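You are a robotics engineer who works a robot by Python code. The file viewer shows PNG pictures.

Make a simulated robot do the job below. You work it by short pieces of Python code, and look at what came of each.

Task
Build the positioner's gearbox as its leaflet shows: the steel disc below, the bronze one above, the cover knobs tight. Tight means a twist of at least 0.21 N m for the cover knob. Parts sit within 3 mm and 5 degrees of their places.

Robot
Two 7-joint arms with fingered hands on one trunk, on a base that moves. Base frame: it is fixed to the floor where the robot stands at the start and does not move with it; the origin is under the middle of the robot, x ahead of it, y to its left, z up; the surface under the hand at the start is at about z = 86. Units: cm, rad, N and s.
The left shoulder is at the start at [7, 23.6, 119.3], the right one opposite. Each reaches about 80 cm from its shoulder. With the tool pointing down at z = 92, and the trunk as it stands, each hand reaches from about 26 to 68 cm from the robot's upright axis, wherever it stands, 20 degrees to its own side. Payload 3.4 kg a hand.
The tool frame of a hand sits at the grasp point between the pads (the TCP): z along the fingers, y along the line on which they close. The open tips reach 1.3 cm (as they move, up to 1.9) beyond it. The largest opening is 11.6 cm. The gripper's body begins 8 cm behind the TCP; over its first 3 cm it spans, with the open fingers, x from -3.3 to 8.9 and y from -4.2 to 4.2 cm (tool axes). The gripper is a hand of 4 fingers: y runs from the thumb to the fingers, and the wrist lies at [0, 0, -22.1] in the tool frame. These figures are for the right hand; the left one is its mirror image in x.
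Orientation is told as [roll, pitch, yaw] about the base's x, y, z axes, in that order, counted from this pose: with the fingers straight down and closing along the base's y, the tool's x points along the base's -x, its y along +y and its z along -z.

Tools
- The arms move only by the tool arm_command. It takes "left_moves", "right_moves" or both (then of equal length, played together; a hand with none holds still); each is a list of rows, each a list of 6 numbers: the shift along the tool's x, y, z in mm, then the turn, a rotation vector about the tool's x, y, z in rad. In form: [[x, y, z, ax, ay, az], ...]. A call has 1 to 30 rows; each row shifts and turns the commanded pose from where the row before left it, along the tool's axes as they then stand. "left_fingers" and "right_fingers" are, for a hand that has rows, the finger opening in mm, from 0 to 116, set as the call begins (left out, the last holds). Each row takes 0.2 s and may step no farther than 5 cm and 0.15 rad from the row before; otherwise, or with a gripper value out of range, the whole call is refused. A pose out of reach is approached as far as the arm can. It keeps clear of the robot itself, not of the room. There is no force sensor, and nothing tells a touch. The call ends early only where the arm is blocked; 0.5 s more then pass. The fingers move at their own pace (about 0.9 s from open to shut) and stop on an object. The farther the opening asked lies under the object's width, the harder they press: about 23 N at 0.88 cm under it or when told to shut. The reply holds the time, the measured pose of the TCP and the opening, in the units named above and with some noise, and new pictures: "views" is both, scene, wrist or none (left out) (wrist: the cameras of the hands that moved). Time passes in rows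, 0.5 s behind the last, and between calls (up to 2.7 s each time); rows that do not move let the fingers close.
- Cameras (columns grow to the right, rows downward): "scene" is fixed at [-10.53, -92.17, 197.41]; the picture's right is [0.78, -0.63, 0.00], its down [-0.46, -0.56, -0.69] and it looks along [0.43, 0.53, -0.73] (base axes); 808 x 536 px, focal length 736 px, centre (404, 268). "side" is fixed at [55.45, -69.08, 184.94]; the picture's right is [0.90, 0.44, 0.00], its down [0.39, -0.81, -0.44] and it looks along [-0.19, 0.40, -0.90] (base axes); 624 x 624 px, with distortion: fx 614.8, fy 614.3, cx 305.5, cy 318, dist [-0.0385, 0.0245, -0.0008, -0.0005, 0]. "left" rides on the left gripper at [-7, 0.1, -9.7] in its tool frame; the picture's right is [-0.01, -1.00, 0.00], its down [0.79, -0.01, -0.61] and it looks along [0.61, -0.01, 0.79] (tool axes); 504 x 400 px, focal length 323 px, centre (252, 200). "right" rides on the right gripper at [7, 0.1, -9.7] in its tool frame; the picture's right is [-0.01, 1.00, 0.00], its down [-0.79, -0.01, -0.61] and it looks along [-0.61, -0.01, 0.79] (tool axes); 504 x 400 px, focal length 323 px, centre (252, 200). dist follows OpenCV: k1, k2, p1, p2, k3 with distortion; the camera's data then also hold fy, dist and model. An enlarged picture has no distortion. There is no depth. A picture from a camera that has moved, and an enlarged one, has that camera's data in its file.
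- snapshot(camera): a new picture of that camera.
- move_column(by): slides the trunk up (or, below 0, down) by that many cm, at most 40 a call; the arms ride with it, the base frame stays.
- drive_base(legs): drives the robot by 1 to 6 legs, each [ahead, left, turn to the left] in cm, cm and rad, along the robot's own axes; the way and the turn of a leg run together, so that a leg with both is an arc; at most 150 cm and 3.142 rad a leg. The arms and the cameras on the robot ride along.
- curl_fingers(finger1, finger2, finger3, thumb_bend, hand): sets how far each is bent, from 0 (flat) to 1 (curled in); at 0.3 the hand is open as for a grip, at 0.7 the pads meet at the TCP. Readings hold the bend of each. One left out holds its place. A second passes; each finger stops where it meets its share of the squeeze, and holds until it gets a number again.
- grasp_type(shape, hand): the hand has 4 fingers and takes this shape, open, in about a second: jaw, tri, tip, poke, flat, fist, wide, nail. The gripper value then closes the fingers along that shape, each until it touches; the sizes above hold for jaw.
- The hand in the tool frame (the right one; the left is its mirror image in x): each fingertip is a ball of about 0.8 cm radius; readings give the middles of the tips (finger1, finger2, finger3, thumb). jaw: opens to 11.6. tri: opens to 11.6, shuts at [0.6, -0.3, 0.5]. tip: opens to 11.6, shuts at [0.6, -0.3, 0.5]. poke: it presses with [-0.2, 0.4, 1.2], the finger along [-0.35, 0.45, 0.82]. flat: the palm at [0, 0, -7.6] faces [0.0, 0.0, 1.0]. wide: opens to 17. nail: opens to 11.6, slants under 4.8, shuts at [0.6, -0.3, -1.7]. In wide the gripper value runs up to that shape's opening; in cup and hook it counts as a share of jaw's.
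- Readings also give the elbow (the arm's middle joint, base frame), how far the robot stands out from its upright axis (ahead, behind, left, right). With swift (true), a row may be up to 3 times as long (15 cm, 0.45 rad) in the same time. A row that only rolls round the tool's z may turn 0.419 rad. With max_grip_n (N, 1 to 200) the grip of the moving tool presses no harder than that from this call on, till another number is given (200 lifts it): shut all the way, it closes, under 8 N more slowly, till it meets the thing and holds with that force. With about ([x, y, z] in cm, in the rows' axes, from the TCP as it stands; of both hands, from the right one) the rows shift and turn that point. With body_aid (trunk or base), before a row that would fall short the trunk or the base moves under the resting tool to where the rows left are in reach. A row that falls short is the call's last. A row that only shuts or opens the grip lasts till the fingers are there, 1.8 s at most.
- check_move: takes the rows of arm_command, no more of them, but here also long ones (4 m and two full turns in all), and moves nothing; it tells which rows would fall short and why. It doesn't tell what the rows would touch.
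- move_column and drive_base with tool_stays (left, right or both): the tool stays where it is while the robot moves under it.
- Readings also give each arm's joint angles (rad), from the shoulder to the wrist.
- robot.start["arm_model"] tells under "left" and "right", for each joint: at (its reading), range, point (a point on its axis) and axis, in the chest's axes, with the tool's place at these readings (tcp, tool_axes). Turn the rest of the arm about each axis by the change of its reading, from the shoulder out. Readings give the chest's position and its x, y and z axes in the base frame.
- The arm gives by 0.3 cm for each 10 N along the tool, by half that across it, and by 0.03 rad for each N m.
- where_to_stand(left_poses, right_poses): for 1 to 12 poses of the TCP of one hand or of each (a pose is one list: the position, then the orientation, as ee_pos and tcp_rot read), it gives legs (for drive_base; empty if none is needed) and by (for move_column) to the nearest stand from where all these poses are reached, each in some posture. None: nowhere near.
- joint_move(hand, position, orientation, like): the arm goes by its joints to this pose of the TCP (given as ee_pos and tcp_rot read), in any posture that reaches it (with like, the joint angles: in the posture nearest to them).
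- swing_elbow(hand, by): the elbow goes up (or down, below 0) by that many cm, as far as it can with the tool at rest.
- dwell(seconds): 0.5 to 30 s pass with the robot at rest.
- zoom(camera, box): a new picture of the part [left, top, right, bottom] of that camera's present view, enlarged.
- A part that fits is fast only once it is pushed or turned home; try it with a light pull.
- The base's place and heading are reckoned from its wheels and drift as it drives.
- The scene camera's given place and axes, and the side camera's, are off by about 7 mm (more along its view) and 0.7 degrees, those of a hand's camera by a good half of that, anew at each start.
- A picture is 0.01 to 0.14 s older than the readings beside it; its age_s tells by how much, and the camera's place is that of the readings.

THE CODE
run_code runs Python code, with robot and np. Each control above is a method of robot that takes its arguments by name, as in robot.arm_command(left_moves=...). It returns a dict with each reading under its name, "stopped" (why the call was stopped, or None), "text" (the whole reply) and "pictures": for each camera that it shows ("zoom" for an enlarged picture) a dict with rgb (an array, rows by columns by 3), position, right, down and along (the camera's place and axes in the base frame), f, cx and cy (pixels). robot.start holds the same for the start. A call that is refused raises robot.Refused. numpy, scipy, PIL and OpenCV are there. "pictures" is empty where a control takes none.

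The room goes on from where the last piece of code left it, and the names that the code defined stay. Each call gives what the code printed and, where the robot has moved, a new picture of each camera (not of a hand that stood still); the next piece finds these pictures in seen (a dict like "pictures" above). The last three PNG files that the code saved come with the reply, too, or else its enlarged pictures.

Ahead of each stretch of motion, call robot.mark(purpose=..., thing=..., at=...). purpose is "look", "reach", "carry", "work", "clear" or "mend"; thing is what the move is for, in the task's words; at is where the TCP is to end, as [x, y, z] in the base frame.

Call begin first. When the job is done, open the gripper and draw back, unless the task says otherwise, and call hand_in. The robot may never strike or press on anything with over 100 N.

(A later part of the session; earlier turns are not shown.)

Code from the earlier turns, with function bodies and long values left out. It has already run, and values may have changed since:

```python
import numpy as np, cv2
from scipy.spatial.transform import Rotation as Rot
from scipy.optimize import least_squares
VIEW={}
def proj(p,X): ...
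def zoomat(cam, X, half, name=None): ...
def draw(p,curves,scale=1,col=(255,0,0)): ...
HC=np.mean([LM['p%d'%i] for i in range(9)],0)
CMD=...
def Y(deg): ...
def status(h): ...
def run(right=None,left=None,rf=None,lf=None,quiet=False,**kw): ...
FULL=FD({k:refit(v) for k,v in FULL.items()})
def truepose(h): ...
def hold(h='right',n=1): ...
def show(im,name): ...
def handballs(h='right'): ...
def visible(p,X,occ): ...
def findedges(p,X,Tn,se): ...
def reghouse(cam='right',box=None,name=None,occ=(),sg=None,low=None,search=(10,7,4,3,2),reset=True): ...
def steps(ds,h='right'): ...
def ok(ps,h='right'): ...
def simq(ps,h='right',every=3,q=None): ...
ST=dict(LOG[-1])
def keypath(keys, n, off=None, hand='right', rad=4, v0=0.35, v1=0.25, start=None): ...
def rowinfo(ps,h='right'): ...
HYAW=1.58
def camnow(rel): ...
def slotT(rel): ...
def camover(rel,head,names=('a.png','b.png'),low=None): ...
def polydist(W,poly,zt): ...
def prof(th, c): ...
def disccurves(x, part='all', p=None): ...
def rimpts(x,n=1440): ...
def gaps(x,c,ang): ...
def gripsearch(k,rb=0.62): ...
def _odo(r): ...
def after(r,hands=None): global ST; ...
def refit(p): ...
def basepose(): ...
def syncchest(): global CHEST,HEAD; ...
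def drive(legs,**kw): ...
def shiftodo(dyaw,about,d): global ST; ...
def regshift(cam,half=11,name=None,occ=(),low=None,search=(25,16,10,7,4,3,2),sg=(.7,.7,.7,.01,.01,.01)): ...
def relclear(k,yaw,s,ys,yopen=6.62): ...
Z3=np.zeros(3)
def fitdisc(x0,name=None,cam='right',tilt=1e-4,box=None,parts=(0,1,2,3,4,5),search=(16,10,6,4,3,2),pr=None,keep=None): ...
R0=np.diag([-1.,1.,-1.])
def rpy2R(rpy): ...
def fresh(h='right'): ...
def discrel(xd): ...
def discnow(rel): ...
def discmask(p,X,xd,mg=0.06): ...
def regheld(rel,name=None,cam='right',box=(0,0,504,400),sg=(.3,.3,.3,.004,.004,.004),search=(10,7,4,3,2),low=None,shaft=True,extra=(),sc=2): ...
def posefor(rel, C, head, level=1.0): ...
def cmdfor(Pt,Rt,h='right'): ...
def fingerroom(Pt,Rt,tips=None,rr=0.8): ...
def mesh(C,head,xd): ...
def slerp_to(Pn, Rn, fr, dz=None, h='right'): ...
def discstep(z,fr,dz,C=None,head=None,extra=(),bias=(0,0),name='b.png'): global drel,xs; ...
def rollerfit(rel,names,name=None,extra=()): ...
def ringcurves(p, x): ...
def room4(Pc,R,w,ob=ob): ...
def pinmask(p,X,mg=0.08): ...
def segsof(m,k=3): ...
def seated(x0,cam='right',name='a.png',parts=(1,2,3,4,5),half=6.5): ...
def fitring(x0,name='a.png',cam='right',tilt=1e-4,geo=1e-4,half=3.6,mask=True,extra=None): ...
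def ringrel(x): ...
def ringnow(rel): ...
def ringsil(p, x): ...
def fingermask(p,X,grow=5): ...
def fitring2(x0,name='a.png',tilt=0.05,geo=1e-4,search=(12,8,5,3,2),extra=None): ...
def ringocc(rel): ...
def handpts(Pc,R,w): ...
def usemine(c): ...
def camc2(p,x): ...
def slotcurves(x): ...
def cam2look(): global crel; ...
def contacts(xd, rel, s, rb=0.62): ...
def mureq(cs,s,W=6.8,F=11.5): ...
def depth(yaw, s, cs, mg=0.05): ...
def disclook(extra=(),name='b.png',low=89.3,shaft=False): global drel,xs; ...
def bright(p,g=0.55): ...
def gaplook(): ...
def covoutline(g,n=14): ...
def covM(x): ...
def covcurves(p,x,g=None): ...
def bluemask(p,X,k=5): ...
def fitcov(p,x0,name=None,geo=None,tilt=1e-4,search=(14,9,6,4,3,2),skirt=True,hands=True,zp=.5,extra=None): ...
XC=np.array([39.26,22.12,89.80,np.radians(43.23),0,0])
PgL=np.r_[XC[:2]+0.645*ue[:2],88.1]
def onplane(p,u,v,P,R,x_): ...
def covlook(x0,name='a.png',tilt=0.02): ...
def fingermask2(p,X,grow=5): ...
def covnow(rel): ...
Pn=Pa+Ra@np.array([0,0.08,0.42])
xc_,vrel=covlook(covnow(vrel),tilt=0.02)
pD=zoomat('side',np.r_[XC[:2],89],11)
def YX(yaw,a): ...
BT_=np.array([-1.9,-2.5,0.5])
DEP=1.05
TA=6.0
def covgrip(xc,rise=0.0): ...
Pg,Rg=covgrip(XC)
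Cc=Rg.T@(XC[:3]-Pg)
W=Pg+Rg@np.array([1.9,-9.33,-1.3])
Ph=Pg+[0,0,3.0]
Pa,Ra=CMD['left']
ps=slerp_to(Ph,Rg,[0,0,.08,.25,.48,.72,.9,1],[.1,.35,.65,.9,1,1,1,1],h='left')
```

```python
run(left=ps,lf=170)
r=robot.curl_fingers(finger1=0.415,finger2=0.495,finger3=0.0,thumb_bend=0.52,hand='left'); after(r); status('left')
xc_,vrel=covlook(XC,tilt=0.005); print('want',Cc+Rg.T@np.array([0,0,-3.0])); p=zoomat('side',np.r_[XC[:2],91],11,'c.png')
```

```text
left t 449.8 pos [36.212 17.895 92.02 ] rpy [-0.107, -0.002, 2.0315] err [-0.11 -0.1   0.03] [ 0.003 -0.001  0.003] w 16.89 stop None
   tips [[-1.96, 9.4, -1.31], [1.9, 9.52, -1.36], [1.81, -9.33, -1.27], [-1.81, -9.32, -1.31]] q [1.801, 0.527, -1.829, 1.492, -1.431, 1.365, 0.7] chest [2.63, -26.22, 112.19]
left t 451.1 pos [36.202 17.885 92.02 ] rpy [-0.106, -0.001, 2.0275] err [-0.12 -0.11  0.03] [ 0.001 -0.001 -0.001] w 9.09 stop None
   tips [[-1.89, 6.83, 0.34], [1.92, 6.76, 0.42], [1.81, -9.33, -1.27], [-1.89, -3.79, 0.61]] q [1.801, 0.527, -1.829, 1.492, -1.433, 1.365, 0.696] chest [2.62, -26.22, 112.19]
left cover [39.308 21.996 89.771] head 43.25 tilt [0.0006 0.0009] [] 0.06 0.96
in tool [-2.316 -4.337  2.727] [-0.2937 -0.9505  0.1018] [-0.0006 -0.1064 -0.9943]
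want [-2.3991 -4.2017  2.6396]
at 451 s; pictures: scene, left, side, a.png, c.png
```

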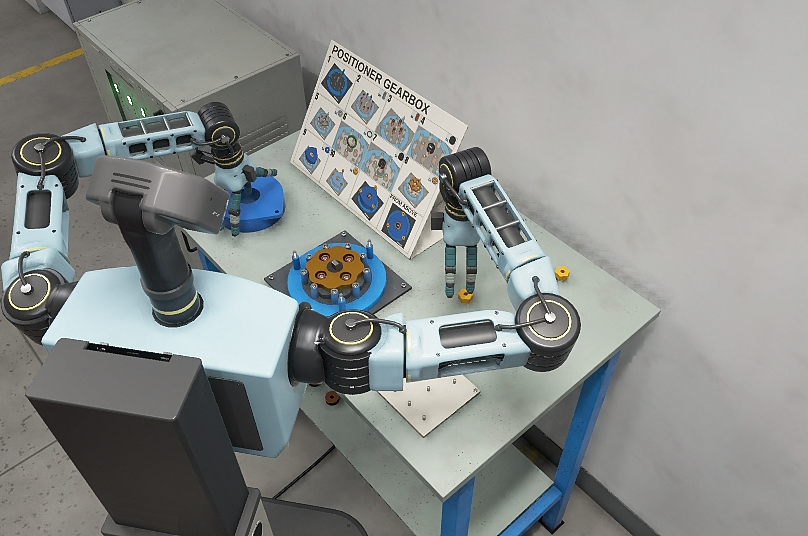

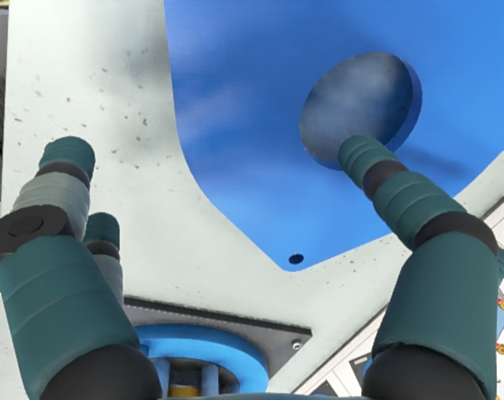

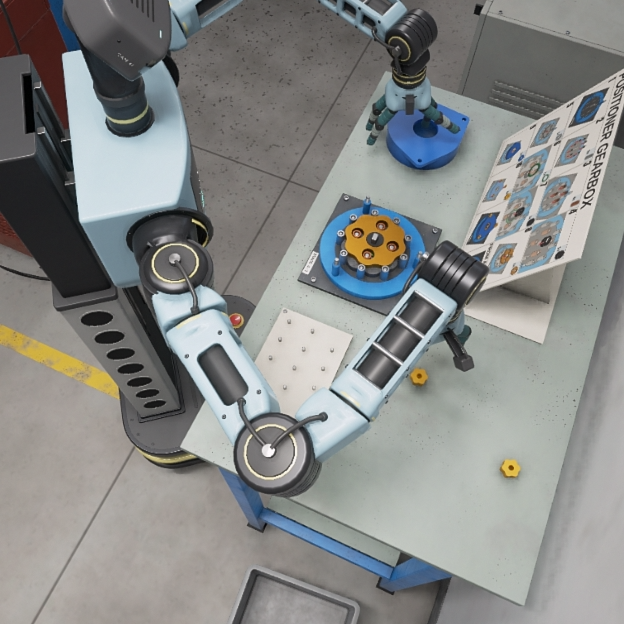

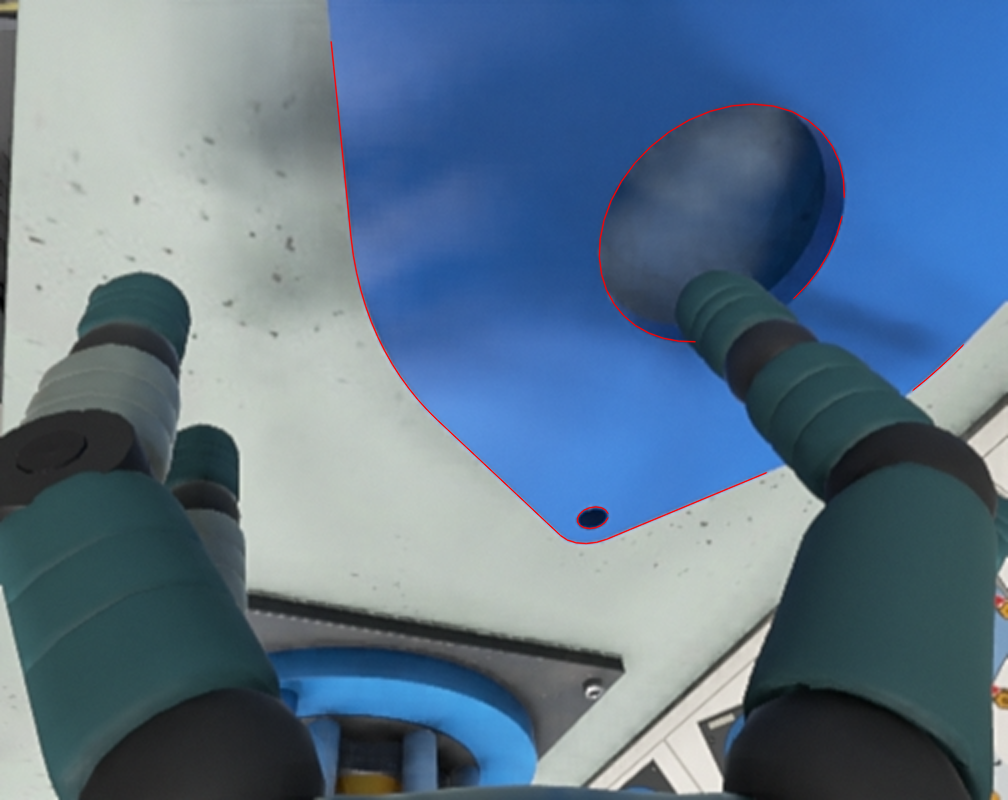

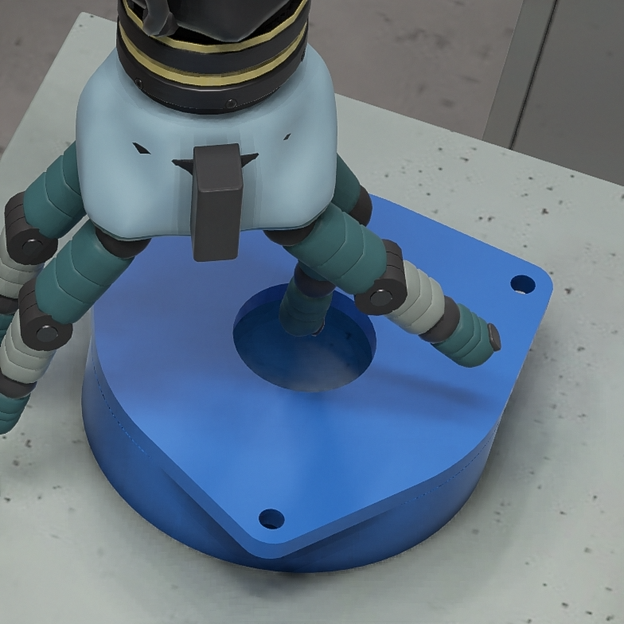

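```python
print(ST['left_bend'])
Pa,Ra=CMD['left']; Pn=Pa+Ra@np.array([0.083,-0.135,0.087])+[0,0,-3.0]
run(left=slerp_to(Pn,Ra,[.4,.8,1,1,1,1],[.12,.35,.62,.84,.96,1],h='left')); print(ST['left_bend'])
xc_,vrel=covlook(xc_,tilt=0.005); print('want',Cc); p=zoomat('side',np.r_[XC[:2],90],11,'c.png')
```

```text
[0.28, 0.28, 0.0, 0.52]
left t 453.0 pos [36.382 17.915 88.88 ] rpy [-0.106, -0.001, 2.0275] err [-0.11 -0.07 -0.03] [ 0.001 -0.001 -0.001] w 6.98 stop None
   tips [[-1.91, 5.12, 0.44], [1.87, 4.25, 0.6], [1.81, -9.33, -1.27], [-1.9, -3.45, 0.44]] q [1.749, 0.517, -1.852, 1.485, -1.471, 1.311, 0.705] chest [2.62, -26.22, 112.19]
[0.41, 0.46, 0.0, 0.52]
left cover [39.324 22.025 89.704] head 43.27 tilt [0.0003 0.0003] [] 0.07 1.0
in tool [-2.389 -4.516 -0.345] [-0.2934 -0.9506  0.1016] [-0.0005 -0.1061 -0.9944]
want [-2.3991 -4.5153 -0.344 ]
at 453 s; pictures: scene, left, side, a.png, c.png
```

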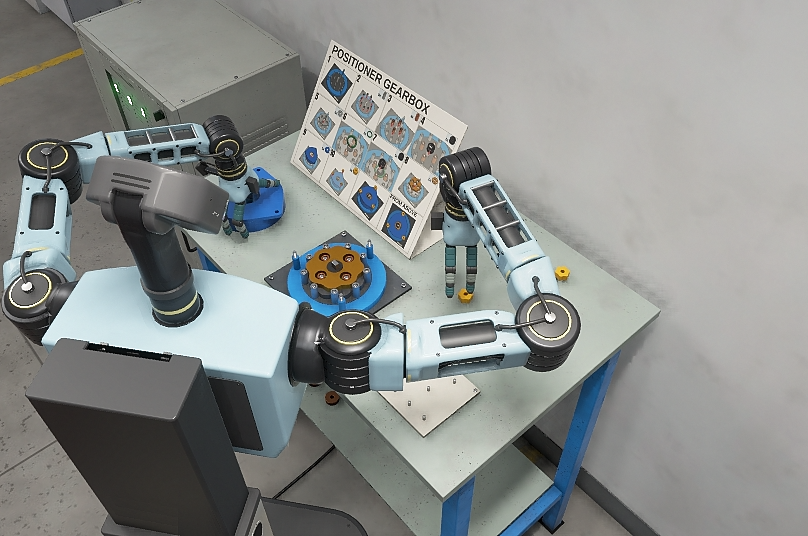

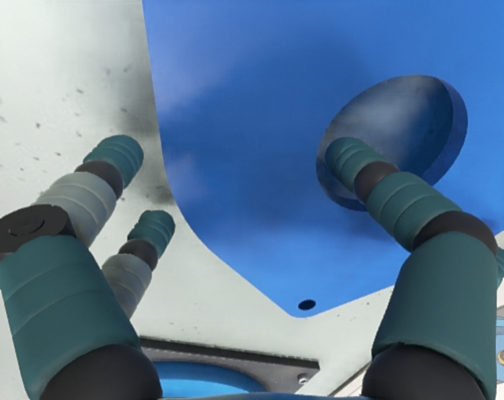

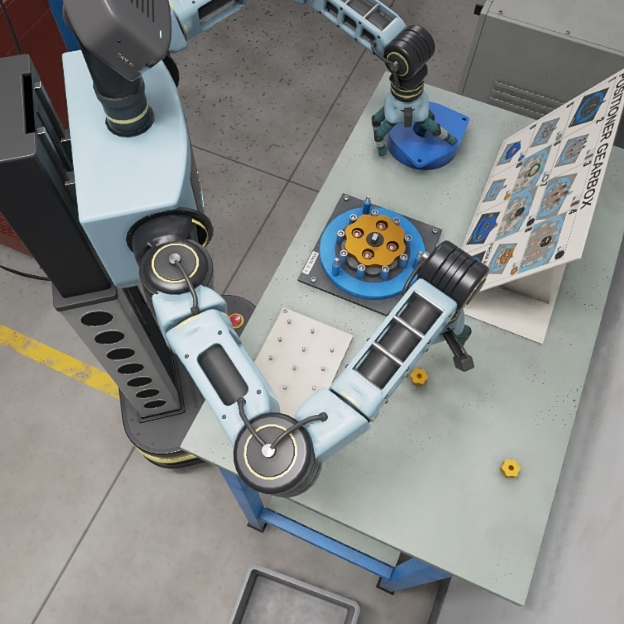

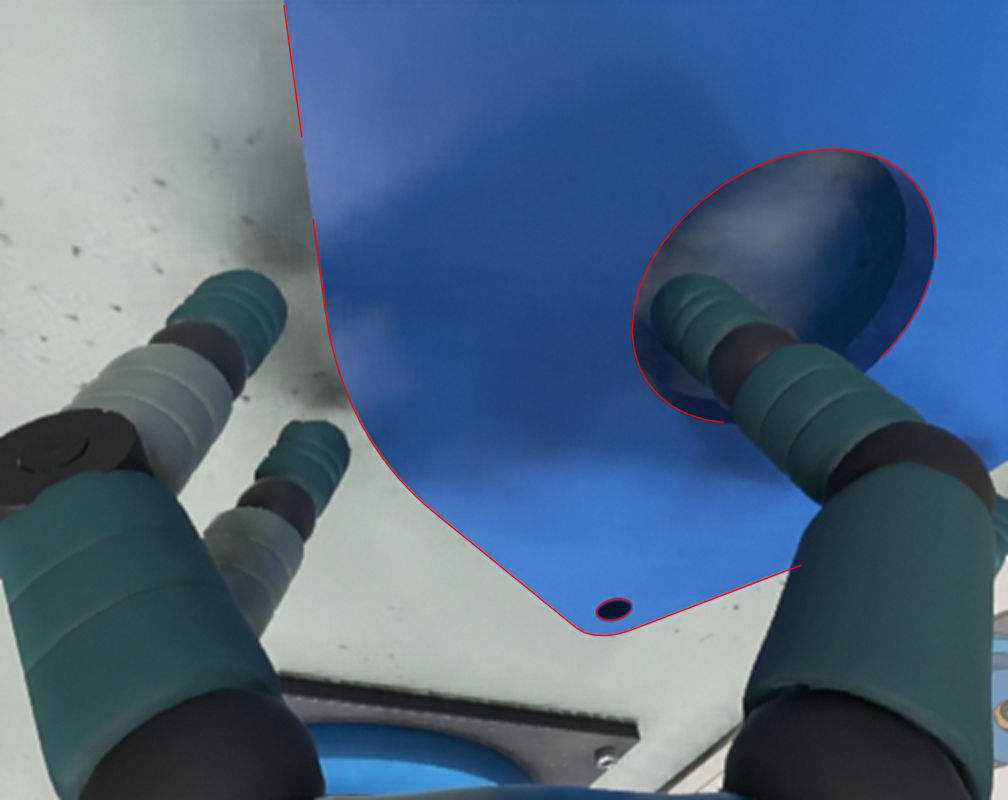

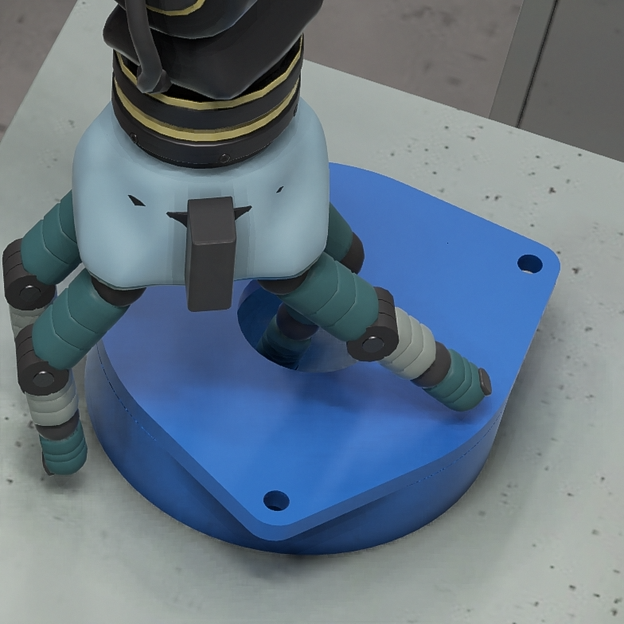

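```python
r=robot.curl_fingers(finger1=0.7,finger2=0.75,thumb_bend=0.75,hand='left'); after(r); status('left'); print(ST['left_bend'])
xc_,vrel=covlook(xc_,tilt=0.005)
```

```text
left t 454.2 pos [36.392 17.915 88.85 ] rpy [-0.097, 0.002, 2.0285] err [-0.1  -0.07 -0.06] [-0.005  0.006 -0.   ] w 4.29 stop None
   tips [[-1.89, 4.32, 0.77], [1.91, 2.84, 0.5], [1.81, -9.33, -1.27], [-1.9, -1.46, 0.48]] q [1.747, 0.513, -1.85, 1.475, -1.461, 1.319, 0.695] chest [2.67, -26.19, 112.19]
[0.46, 0.56, 0.0, 0.66]
left cover [38.779 21.761 89.78 ] head 44.34 tilt [ 0.0067 -0.0046] [] 0.13 0.96
in tool [-2.395 -3.912 -0.558] [-0.3114 -0.9466  0.0835] [ 0.0058 -0.0897 -0.9959]
at 454 s; pictures: scene, left, side, a.png
```

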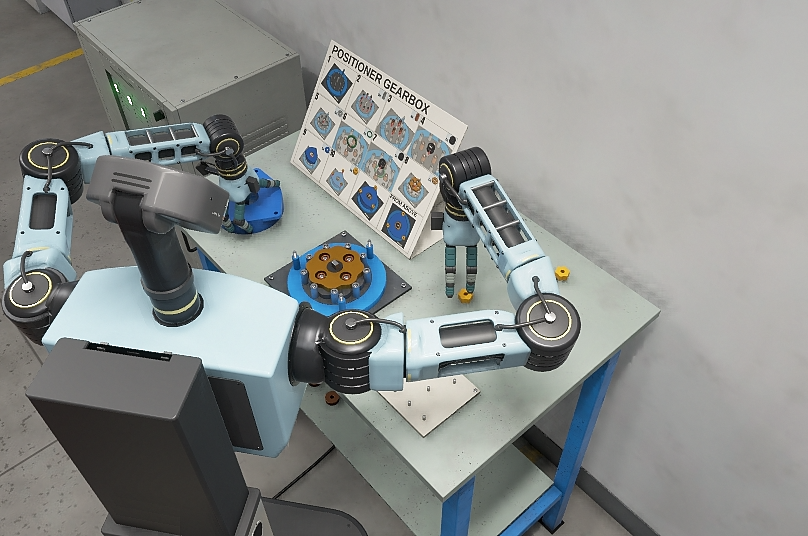

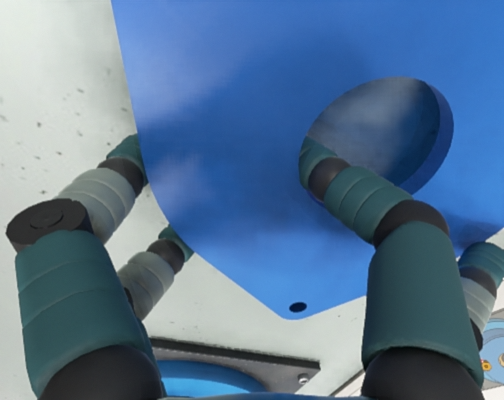

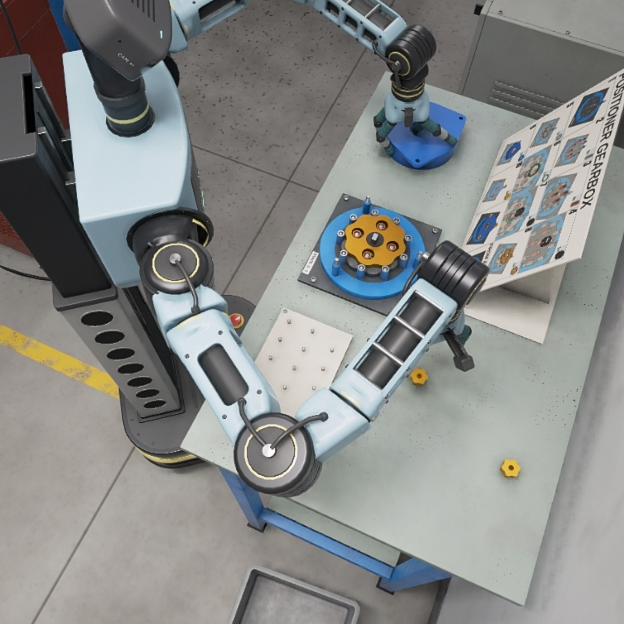

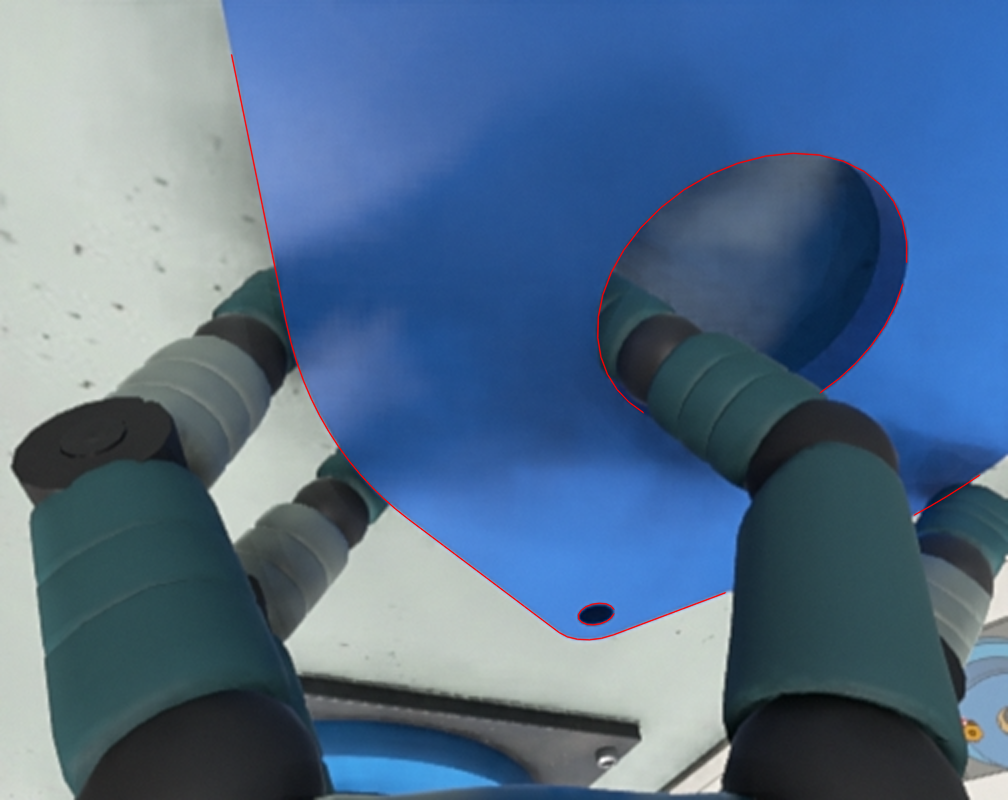

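```python
robot.mark(purpose='carry',thing='cover',at=[float(HC[0]-4.4),float(HC[1]-1.3),92.5])
run(left=steps([[0,0,z] for z in(0.15,0.35,0.6,0.9,1.2,1.4)],'left')); print(ST['left_bend'])
xc_,vrel=covlook(covnow(vrel),tilt=0.02); pD=zoomat('side',np.r_[XC[:2],90],11,'c.png')
```

```text
left t 455.8 pos [36.362 18.035 90.33 ] rpy [-0.102, 0.004, 2.0285] err [-0.13  0.05  0.02] [-0.005  0.001 -0.   ] w 4.32 stop None
   tips [[-1.89, 4.32, 0.77], [1.95, 2.91, 0.49], [1.81, -9.33, -1.27], [-1.9, -1.46, 0.48]] q [1.77, 0.52, -1.834, 1.48, -1.449, 1.342, 0.695] chest [2.56, -26.06, 112.22]
[0.45, 0.55, 0.0, 0.66]
left cover [38.639 21.829 91.353] head 44.38 tilt [ 0.0214 -0.0296] [] 0.13 0.98
in tool [-2.395 -3.804 -0.651] [-0.3117 -0.9483  0.059 ] [ 0.0103 -0.0655 -0.9978]
at 456 s; pictures: scene, left, side, a.png, c.png
```

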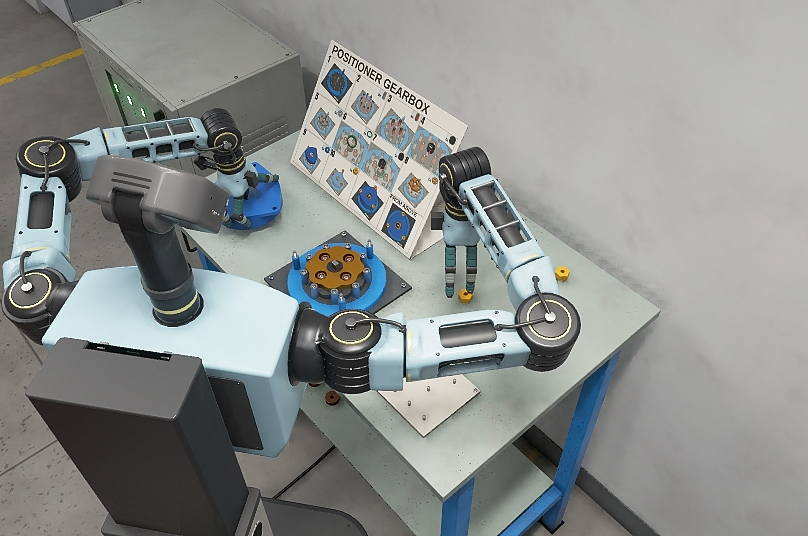

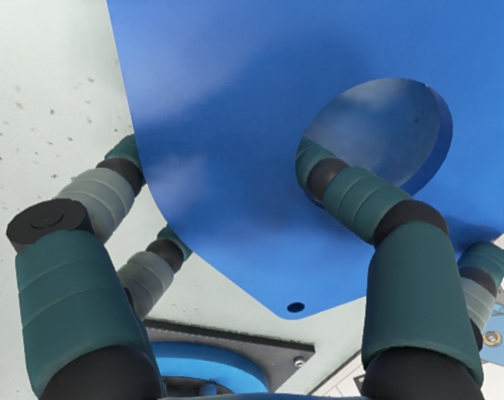

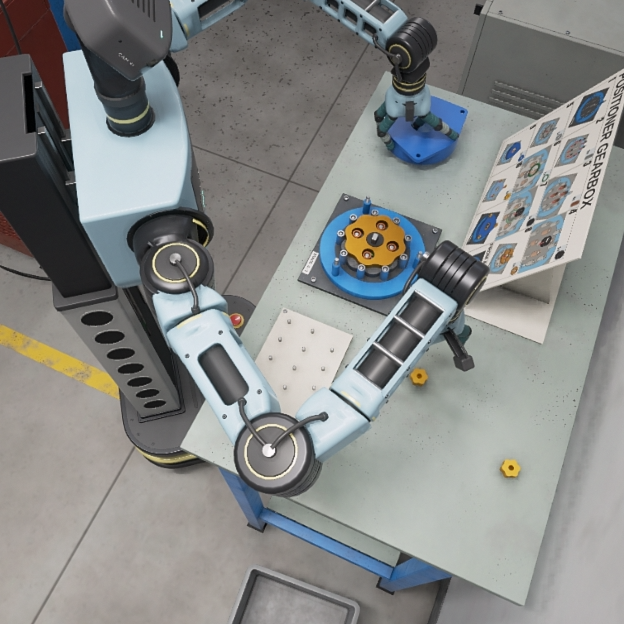

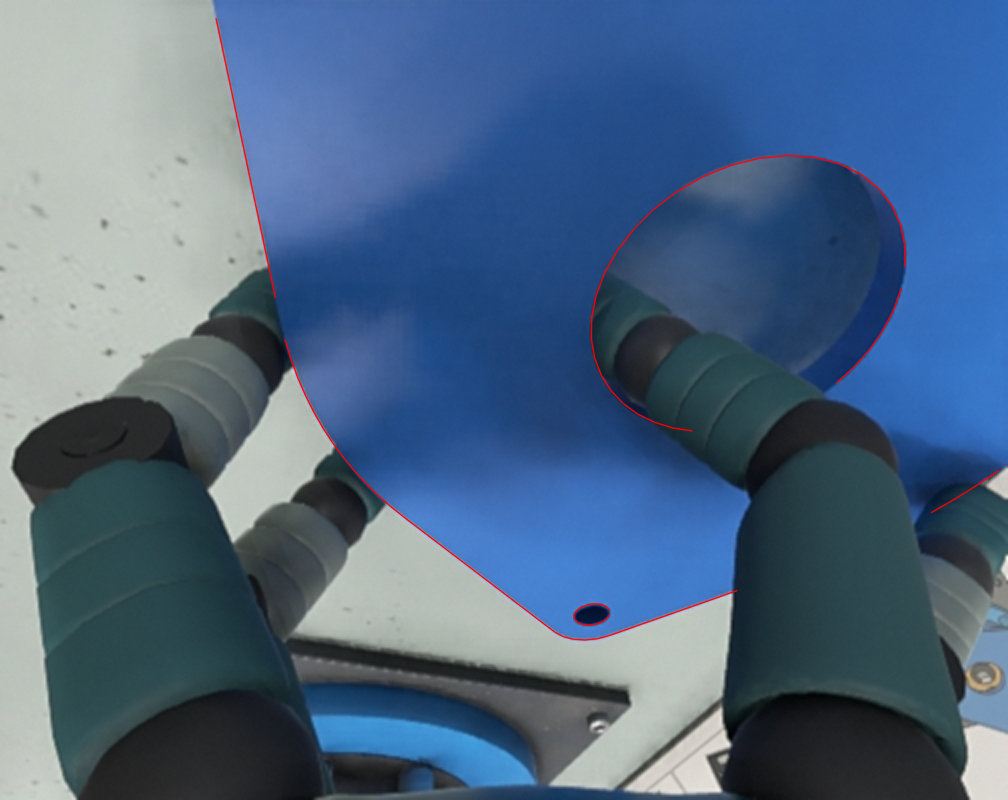

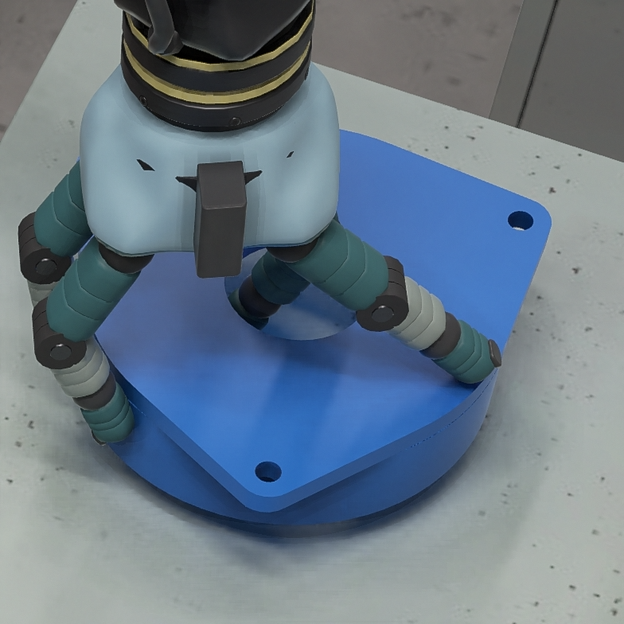

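```python
def cmdforL(Pt,Rt): return cmdfor(Pt,Rt,'left')
Pt,Rt=posefor(vrel,np.r_[HC[:2],92.8+3.83+0.7],HYAW); Pn,Rn=cmdforL(Pt,Rt); print(Pn,Rot.from_matrix(Rn@R0).as_euler('xyz',degrees=True))
Pa,Ra=CMD['left']; Ca=Pa+Ra@vrel[0]; Cn=Pn+Rn@vrel[0]
kp=keypath([(Ca,0,0),([39,19.5,96.3],0,0),([39.4,14,97.6],0,0),(Cn+[0,0,0.2],0,0),(Cn,0,0)],28,off=Z3,rad=3,v0=.15,v1=.1)
rv=Rot.from_matrix(Rn@Ra.T).as_rotvec(); ps=[]
for i,(c,_) in enumerate(kp):
    f_=np.clip((i+1)/26,0,1); f_=f_*f_*(3-2*f_); R_=Rot.from_rotvec(rv*f_).as_matrix()@Ra; ps.append((c-R_@vrel[0],R_))
rowinfo(ps,'left'); ok(ps,'left'); q_=simq(ps,'left',every=6); print(np.array([k[0] for k in kp[::2]]).round(1))
```

```text
[36.5292 -9.59   96.4401] [-3.9336  0.3504 73.4328]
max step 14.0 max turn 0.043 n 28
0 [ 1.77  0.5  -1.83  1.46 -1.44  1.35  0.69] 0.01 elbow [  4.  21. 116.] wrist [ 34.  17. 113.]
6 [ 1.85  0.48 -1.77  1.51 -1.38  1.44  0.63] 0.0 elbow [  5.  20. 118.] wrist [ 34.  14. 118.]
12 [ 1.87  0.39 -1.72  1.63 -1.35  1.45  0.6 ] 0.0 elbow [  6.  19. 119.] wrist [ 34.   6. 119.]
18 [ 1.87  0.24 -1.68  1.67 -1.32  1.45  0.55] 0.0 elbow [ 10.  16. 120.] wrist [ 35.  -1. 119.]
24 [ 1.87  0.08 -1.65  1.64 -1.31  1.44  0.56] 0.01 elbow [ 13.  13. 120.] wrist [ 35.  -8. 119.]
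27 [ 1.87  0.04 -1.64  1.63 -1.31  1.44  0.58] 0.0 elbow [ 13.  12. 120.] wrist [ 35.  -9. 119.]
[[38.8 21.6 91.7]
 [38.8 21.1 92.9]
 [38.9 20.  94.8]
 [39.1 17.9 96.5]
 [39.3 15.1 97.3]
 [39.5 12.2 97.6]
 [39.7  9.2 97.6]
 [39.9  6.2 97.6]
 [40.1  3.2 97.6]
 [40.3  0.2 97.6]
 [40.5 -2.8 97.6]
 [40.6 -5.4 97.5]
 [40.7 -7.1 97.4]
 [40.8 -8.1 97.4]]
at 456 s; pictures: scene, side
```

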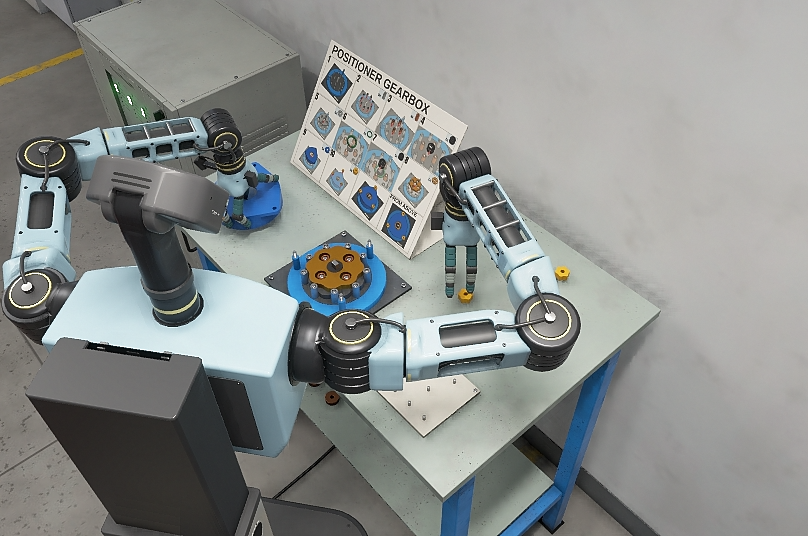

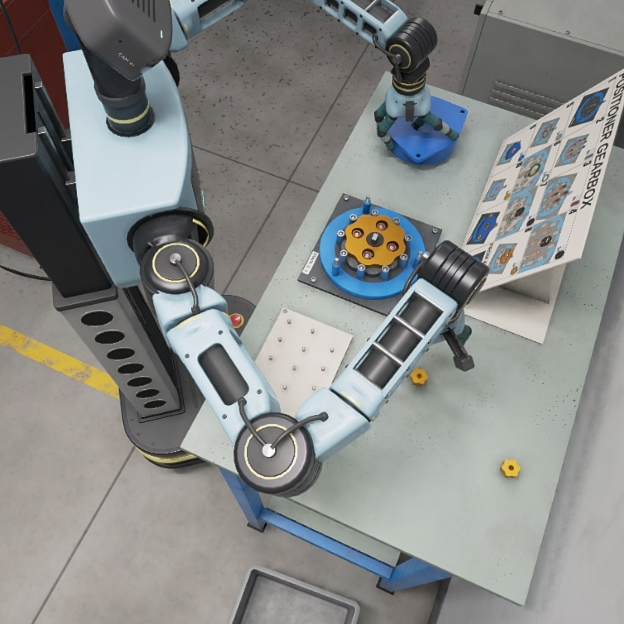

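```python
run(left=ps); print(ST['left_bend'])
xc_,vrel=covlook(covnow(vrel),tilt=0.02)
FULL.pop('right',None); fresh('right')
pS=zoomat('scene',np.r_[HC[:2],93],9,'b.png'); pD=zoomat('side',np.r_[HC[:2],93],12,'c.png')
```

```text
left t 461.6 pos [36.516 -9.386 96.5  ] rpy [-0.073, 0.006, 1.2835] err [-0.01  0.2   0.06] [-0.001 -0.004  0.002] w 3.92 stop None
   tips [[-1.81, 4.24, 0.76], [1.95, 2.91, 0.49], [1.81, -9.33, -1.27], [-1.92, -1.18, 0.41]] q [1.894, 0.07, -1.649, 1.663, -1.293, 1.426, 0.585] chest [2.8, -26.17, 111.78]
[0.46, 0.55, 0.0, 0.66]
left cover [40.799 -8.502 97.914] head 1.87 tilt [ 0.0909 -0.0422] [] 0.15 0.91
in tool [-2.054 -3.95  -1.143] [-0.312  -0.9498  0.022 ] [ 0.1041 -0.0572 -0.9929]
at 462 s; pictures: scene, left, side, a.png, b.png, c.png
```

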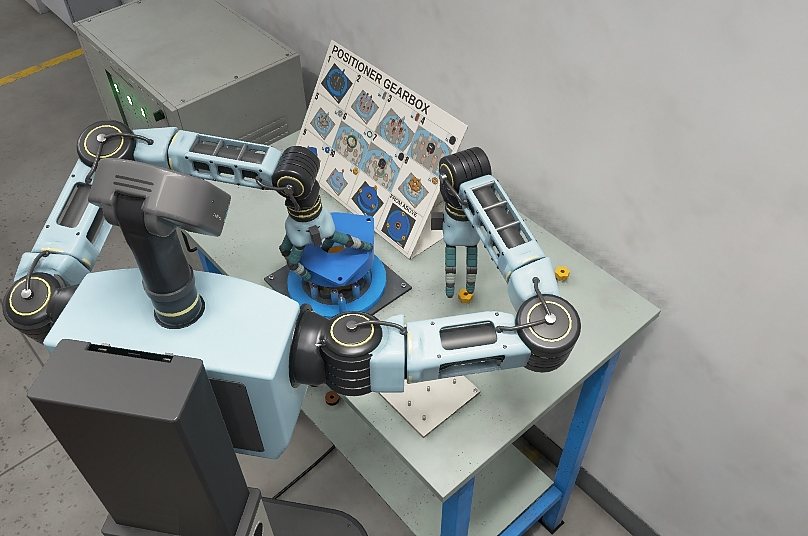

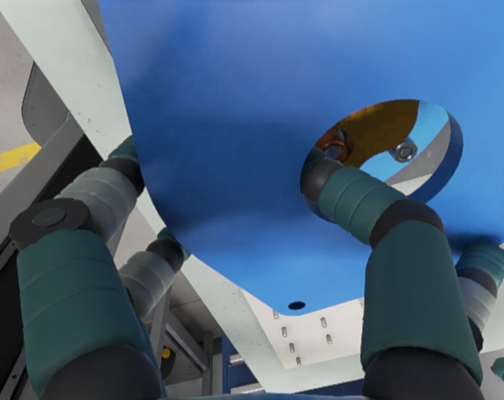

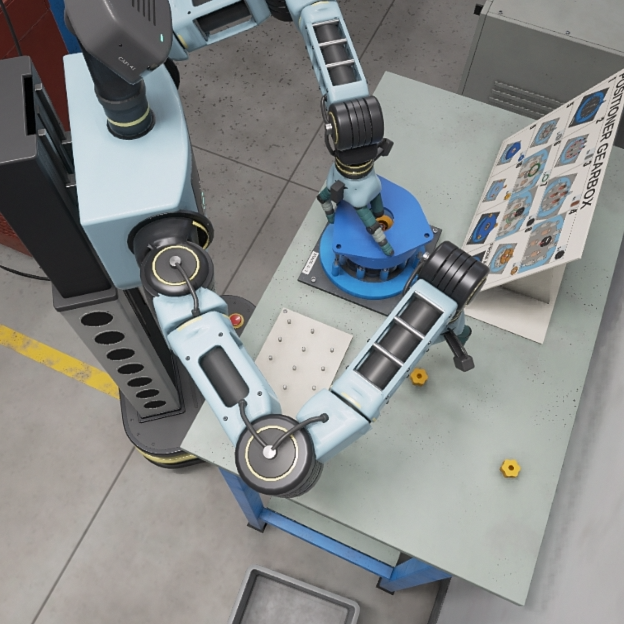

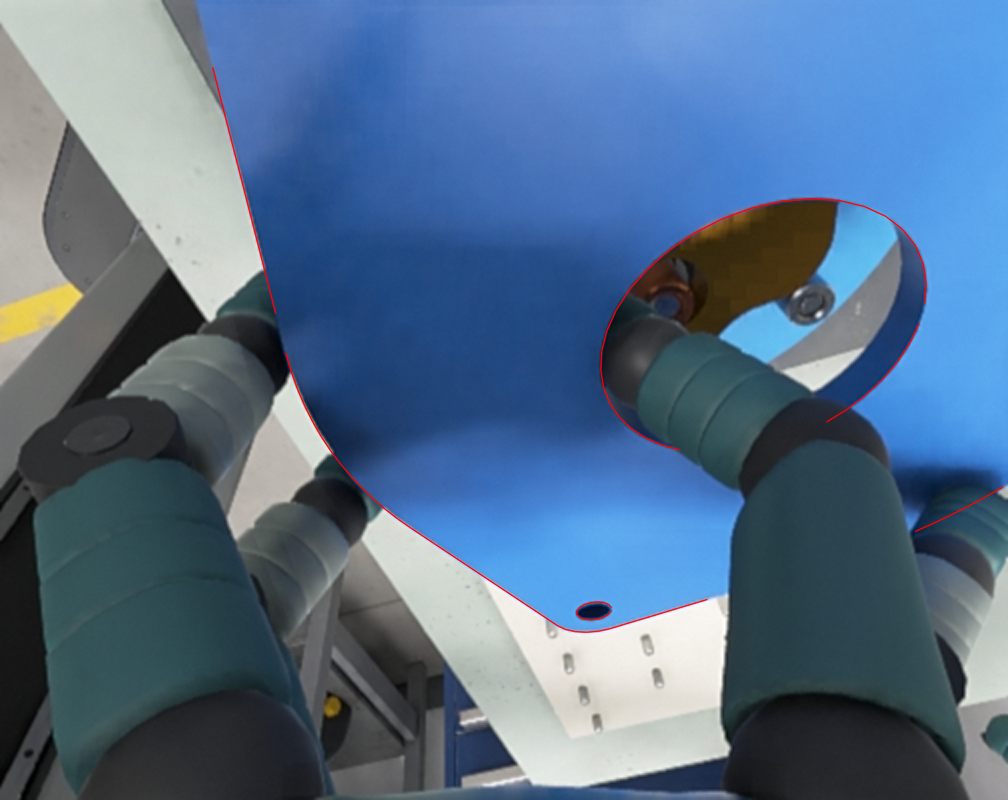

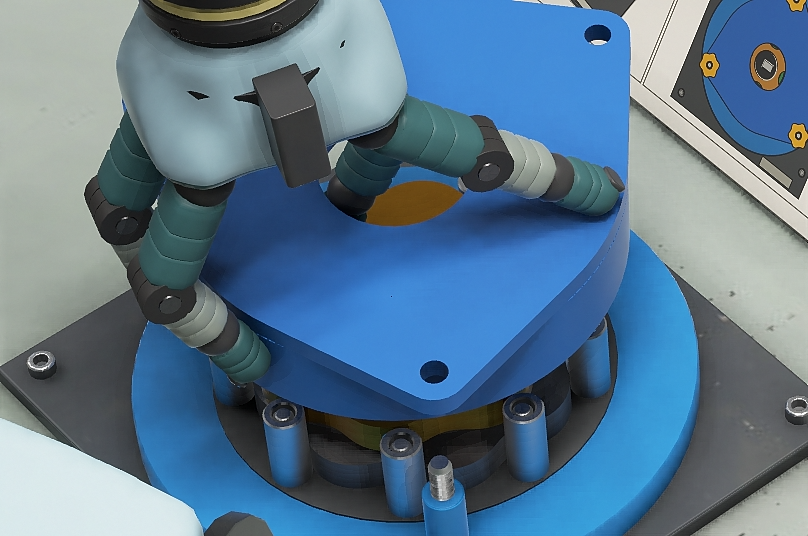

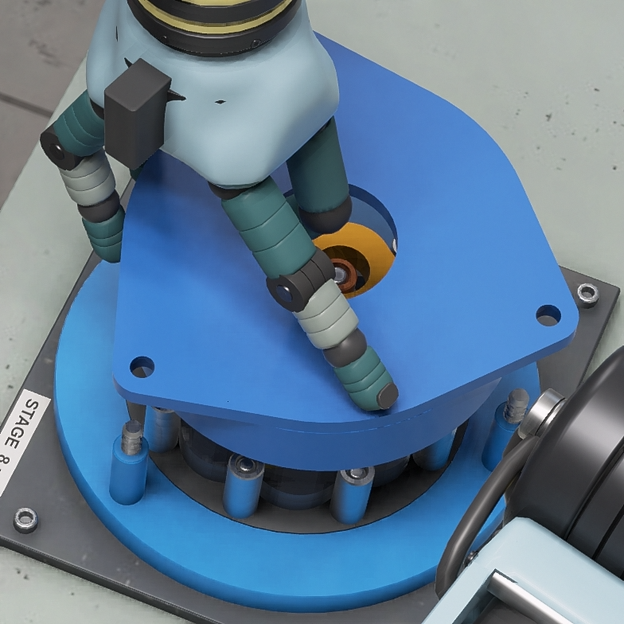

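```python
def covocc(x):
    M=covM(x); return [(x[:3]+M@np.array([a,b,c]),1.3) for a in np.arange(-7,7.1,1.4) for b in np.arange(-7,7.1,1.4) for c in(-1.0,-2.9) if np.hypot(a,b)<7.0]+[(x[:3]+M@np.array([8.3*np.cos(k*2.094),8.3*np.sin(k*2.094),-0.4]),1.6) for k in range(3)]
def yellowmask(p,X): return np.ones(len(X),bool)
def jointcov(x0,cams=('scene','side'),names=('b.png','c.png'),search=(14,9,6,4,3,2),half=(10,11),skirt=True):
    occ=handballs('left')+handballs('right'); Pq,Rq=truepose('left'); occ+=[(Pq+Rq@np.array([xx,0,zz]),4.6) for xx in(0,) for zz in(-10,-14,-18)]+[(Pq+Rq@np.array([-7,0,-10.]),2.5),(Pq+Rq@np.array([4.5,0,-10.]),2.2)]
    PZ=[zoomat(c,x0[:3]-[0,0,1.5],h_) for c,h_ in zip(cams,half)]; x=np.array(x0,float); sel=[]
    for p in PZ:
        cs=covcurves(p,x); sel.append([(i,s) for i in range(6 if skirt else 5) for s in segsof(bluemask(p,cs[i],8)&visible(p,cs[i],occ))])
    def pts(x): 
        out=[]
        for p,sg_ in zip(PZ,sel):
            cs=covcurves(p,x); out.append([cs[i][s] for i,s in sg_])
        return out
    for se in search:
        D=[]
        for p,cs in zip(PZ,pts(x)):
            X=np.vstack(cs); Tn=np.vstack([np.gradient(c,axis=0) for c in cs]); Tn/=np.linalg.norm(Tn,axis=1)[:,None]; D.append(findedges(p,X,Tn,se))
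        f=lambda x:np.concatenate([w*((proj(p,np.vstack(cs))-E)*N).sum(1)/0.5 for p,cs,(E,N,w) in zip(PZ,pts(x),D)]+[(x-x0)/np.array([.5,.5,.5,.1,.05,.05])])
        so=least_squares(f,x,loss='cauchy',f_scale=max(1.2,se/2),x_scale=[.5,.5,.5,.1,.05,.05]); x=so.x
    print('joint cover',x[:3].round(3),'off',(x[:2]-HC[:2]).round(3),'head',np.degrees(x[3]).round(2),'tilt',x[4:].round(4),'med',np.median(np.abs(so.fun[:-6])*.5).round(2))
    for p,cs,nm in zip(PZ,pts(x),names):
        if nm: show(draw(p,cs,1.4),nm)
    return x
oc=covocc(xc_)
print(VIEW.get('scene'),VIEW.get('side'))
reghouse('scene',[285,240,390,309.6],'a.png',oc,sg=(.3,.3,.3,.0005,.0005,.0005),low=88.3,search=(8,5,3,2))
reghouse('side',[315,190,445,320],None,oc+[(np.array([55,-24,118.]),9)],sg=(.3,.3,.3,.0005,.0005,.0005),low=88.3,search=(8,5,3,2))
xj=jointcov(xc_)
```

```text
[-0.0631 -0.0257  0.1389 -0.0001  0.0003  0.    ] None
housing reg scene [ 0.009  0.543 -0.065  0.004 -0.    -0.   ] n 241 med 0.4 inl 0.64
housing reg side [ 0.005 -0.005  0.145  0.     0.    -0.   ] n 104 med 0.29 inl 0.79
joint cover [40.779 -8.398 97.983] off [ 0.094 -0.087] head 1.7 tilt [ 0.0891 -0.0468] med 0.19
at 462 s; pictures: a.png, b.png, c.png
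```

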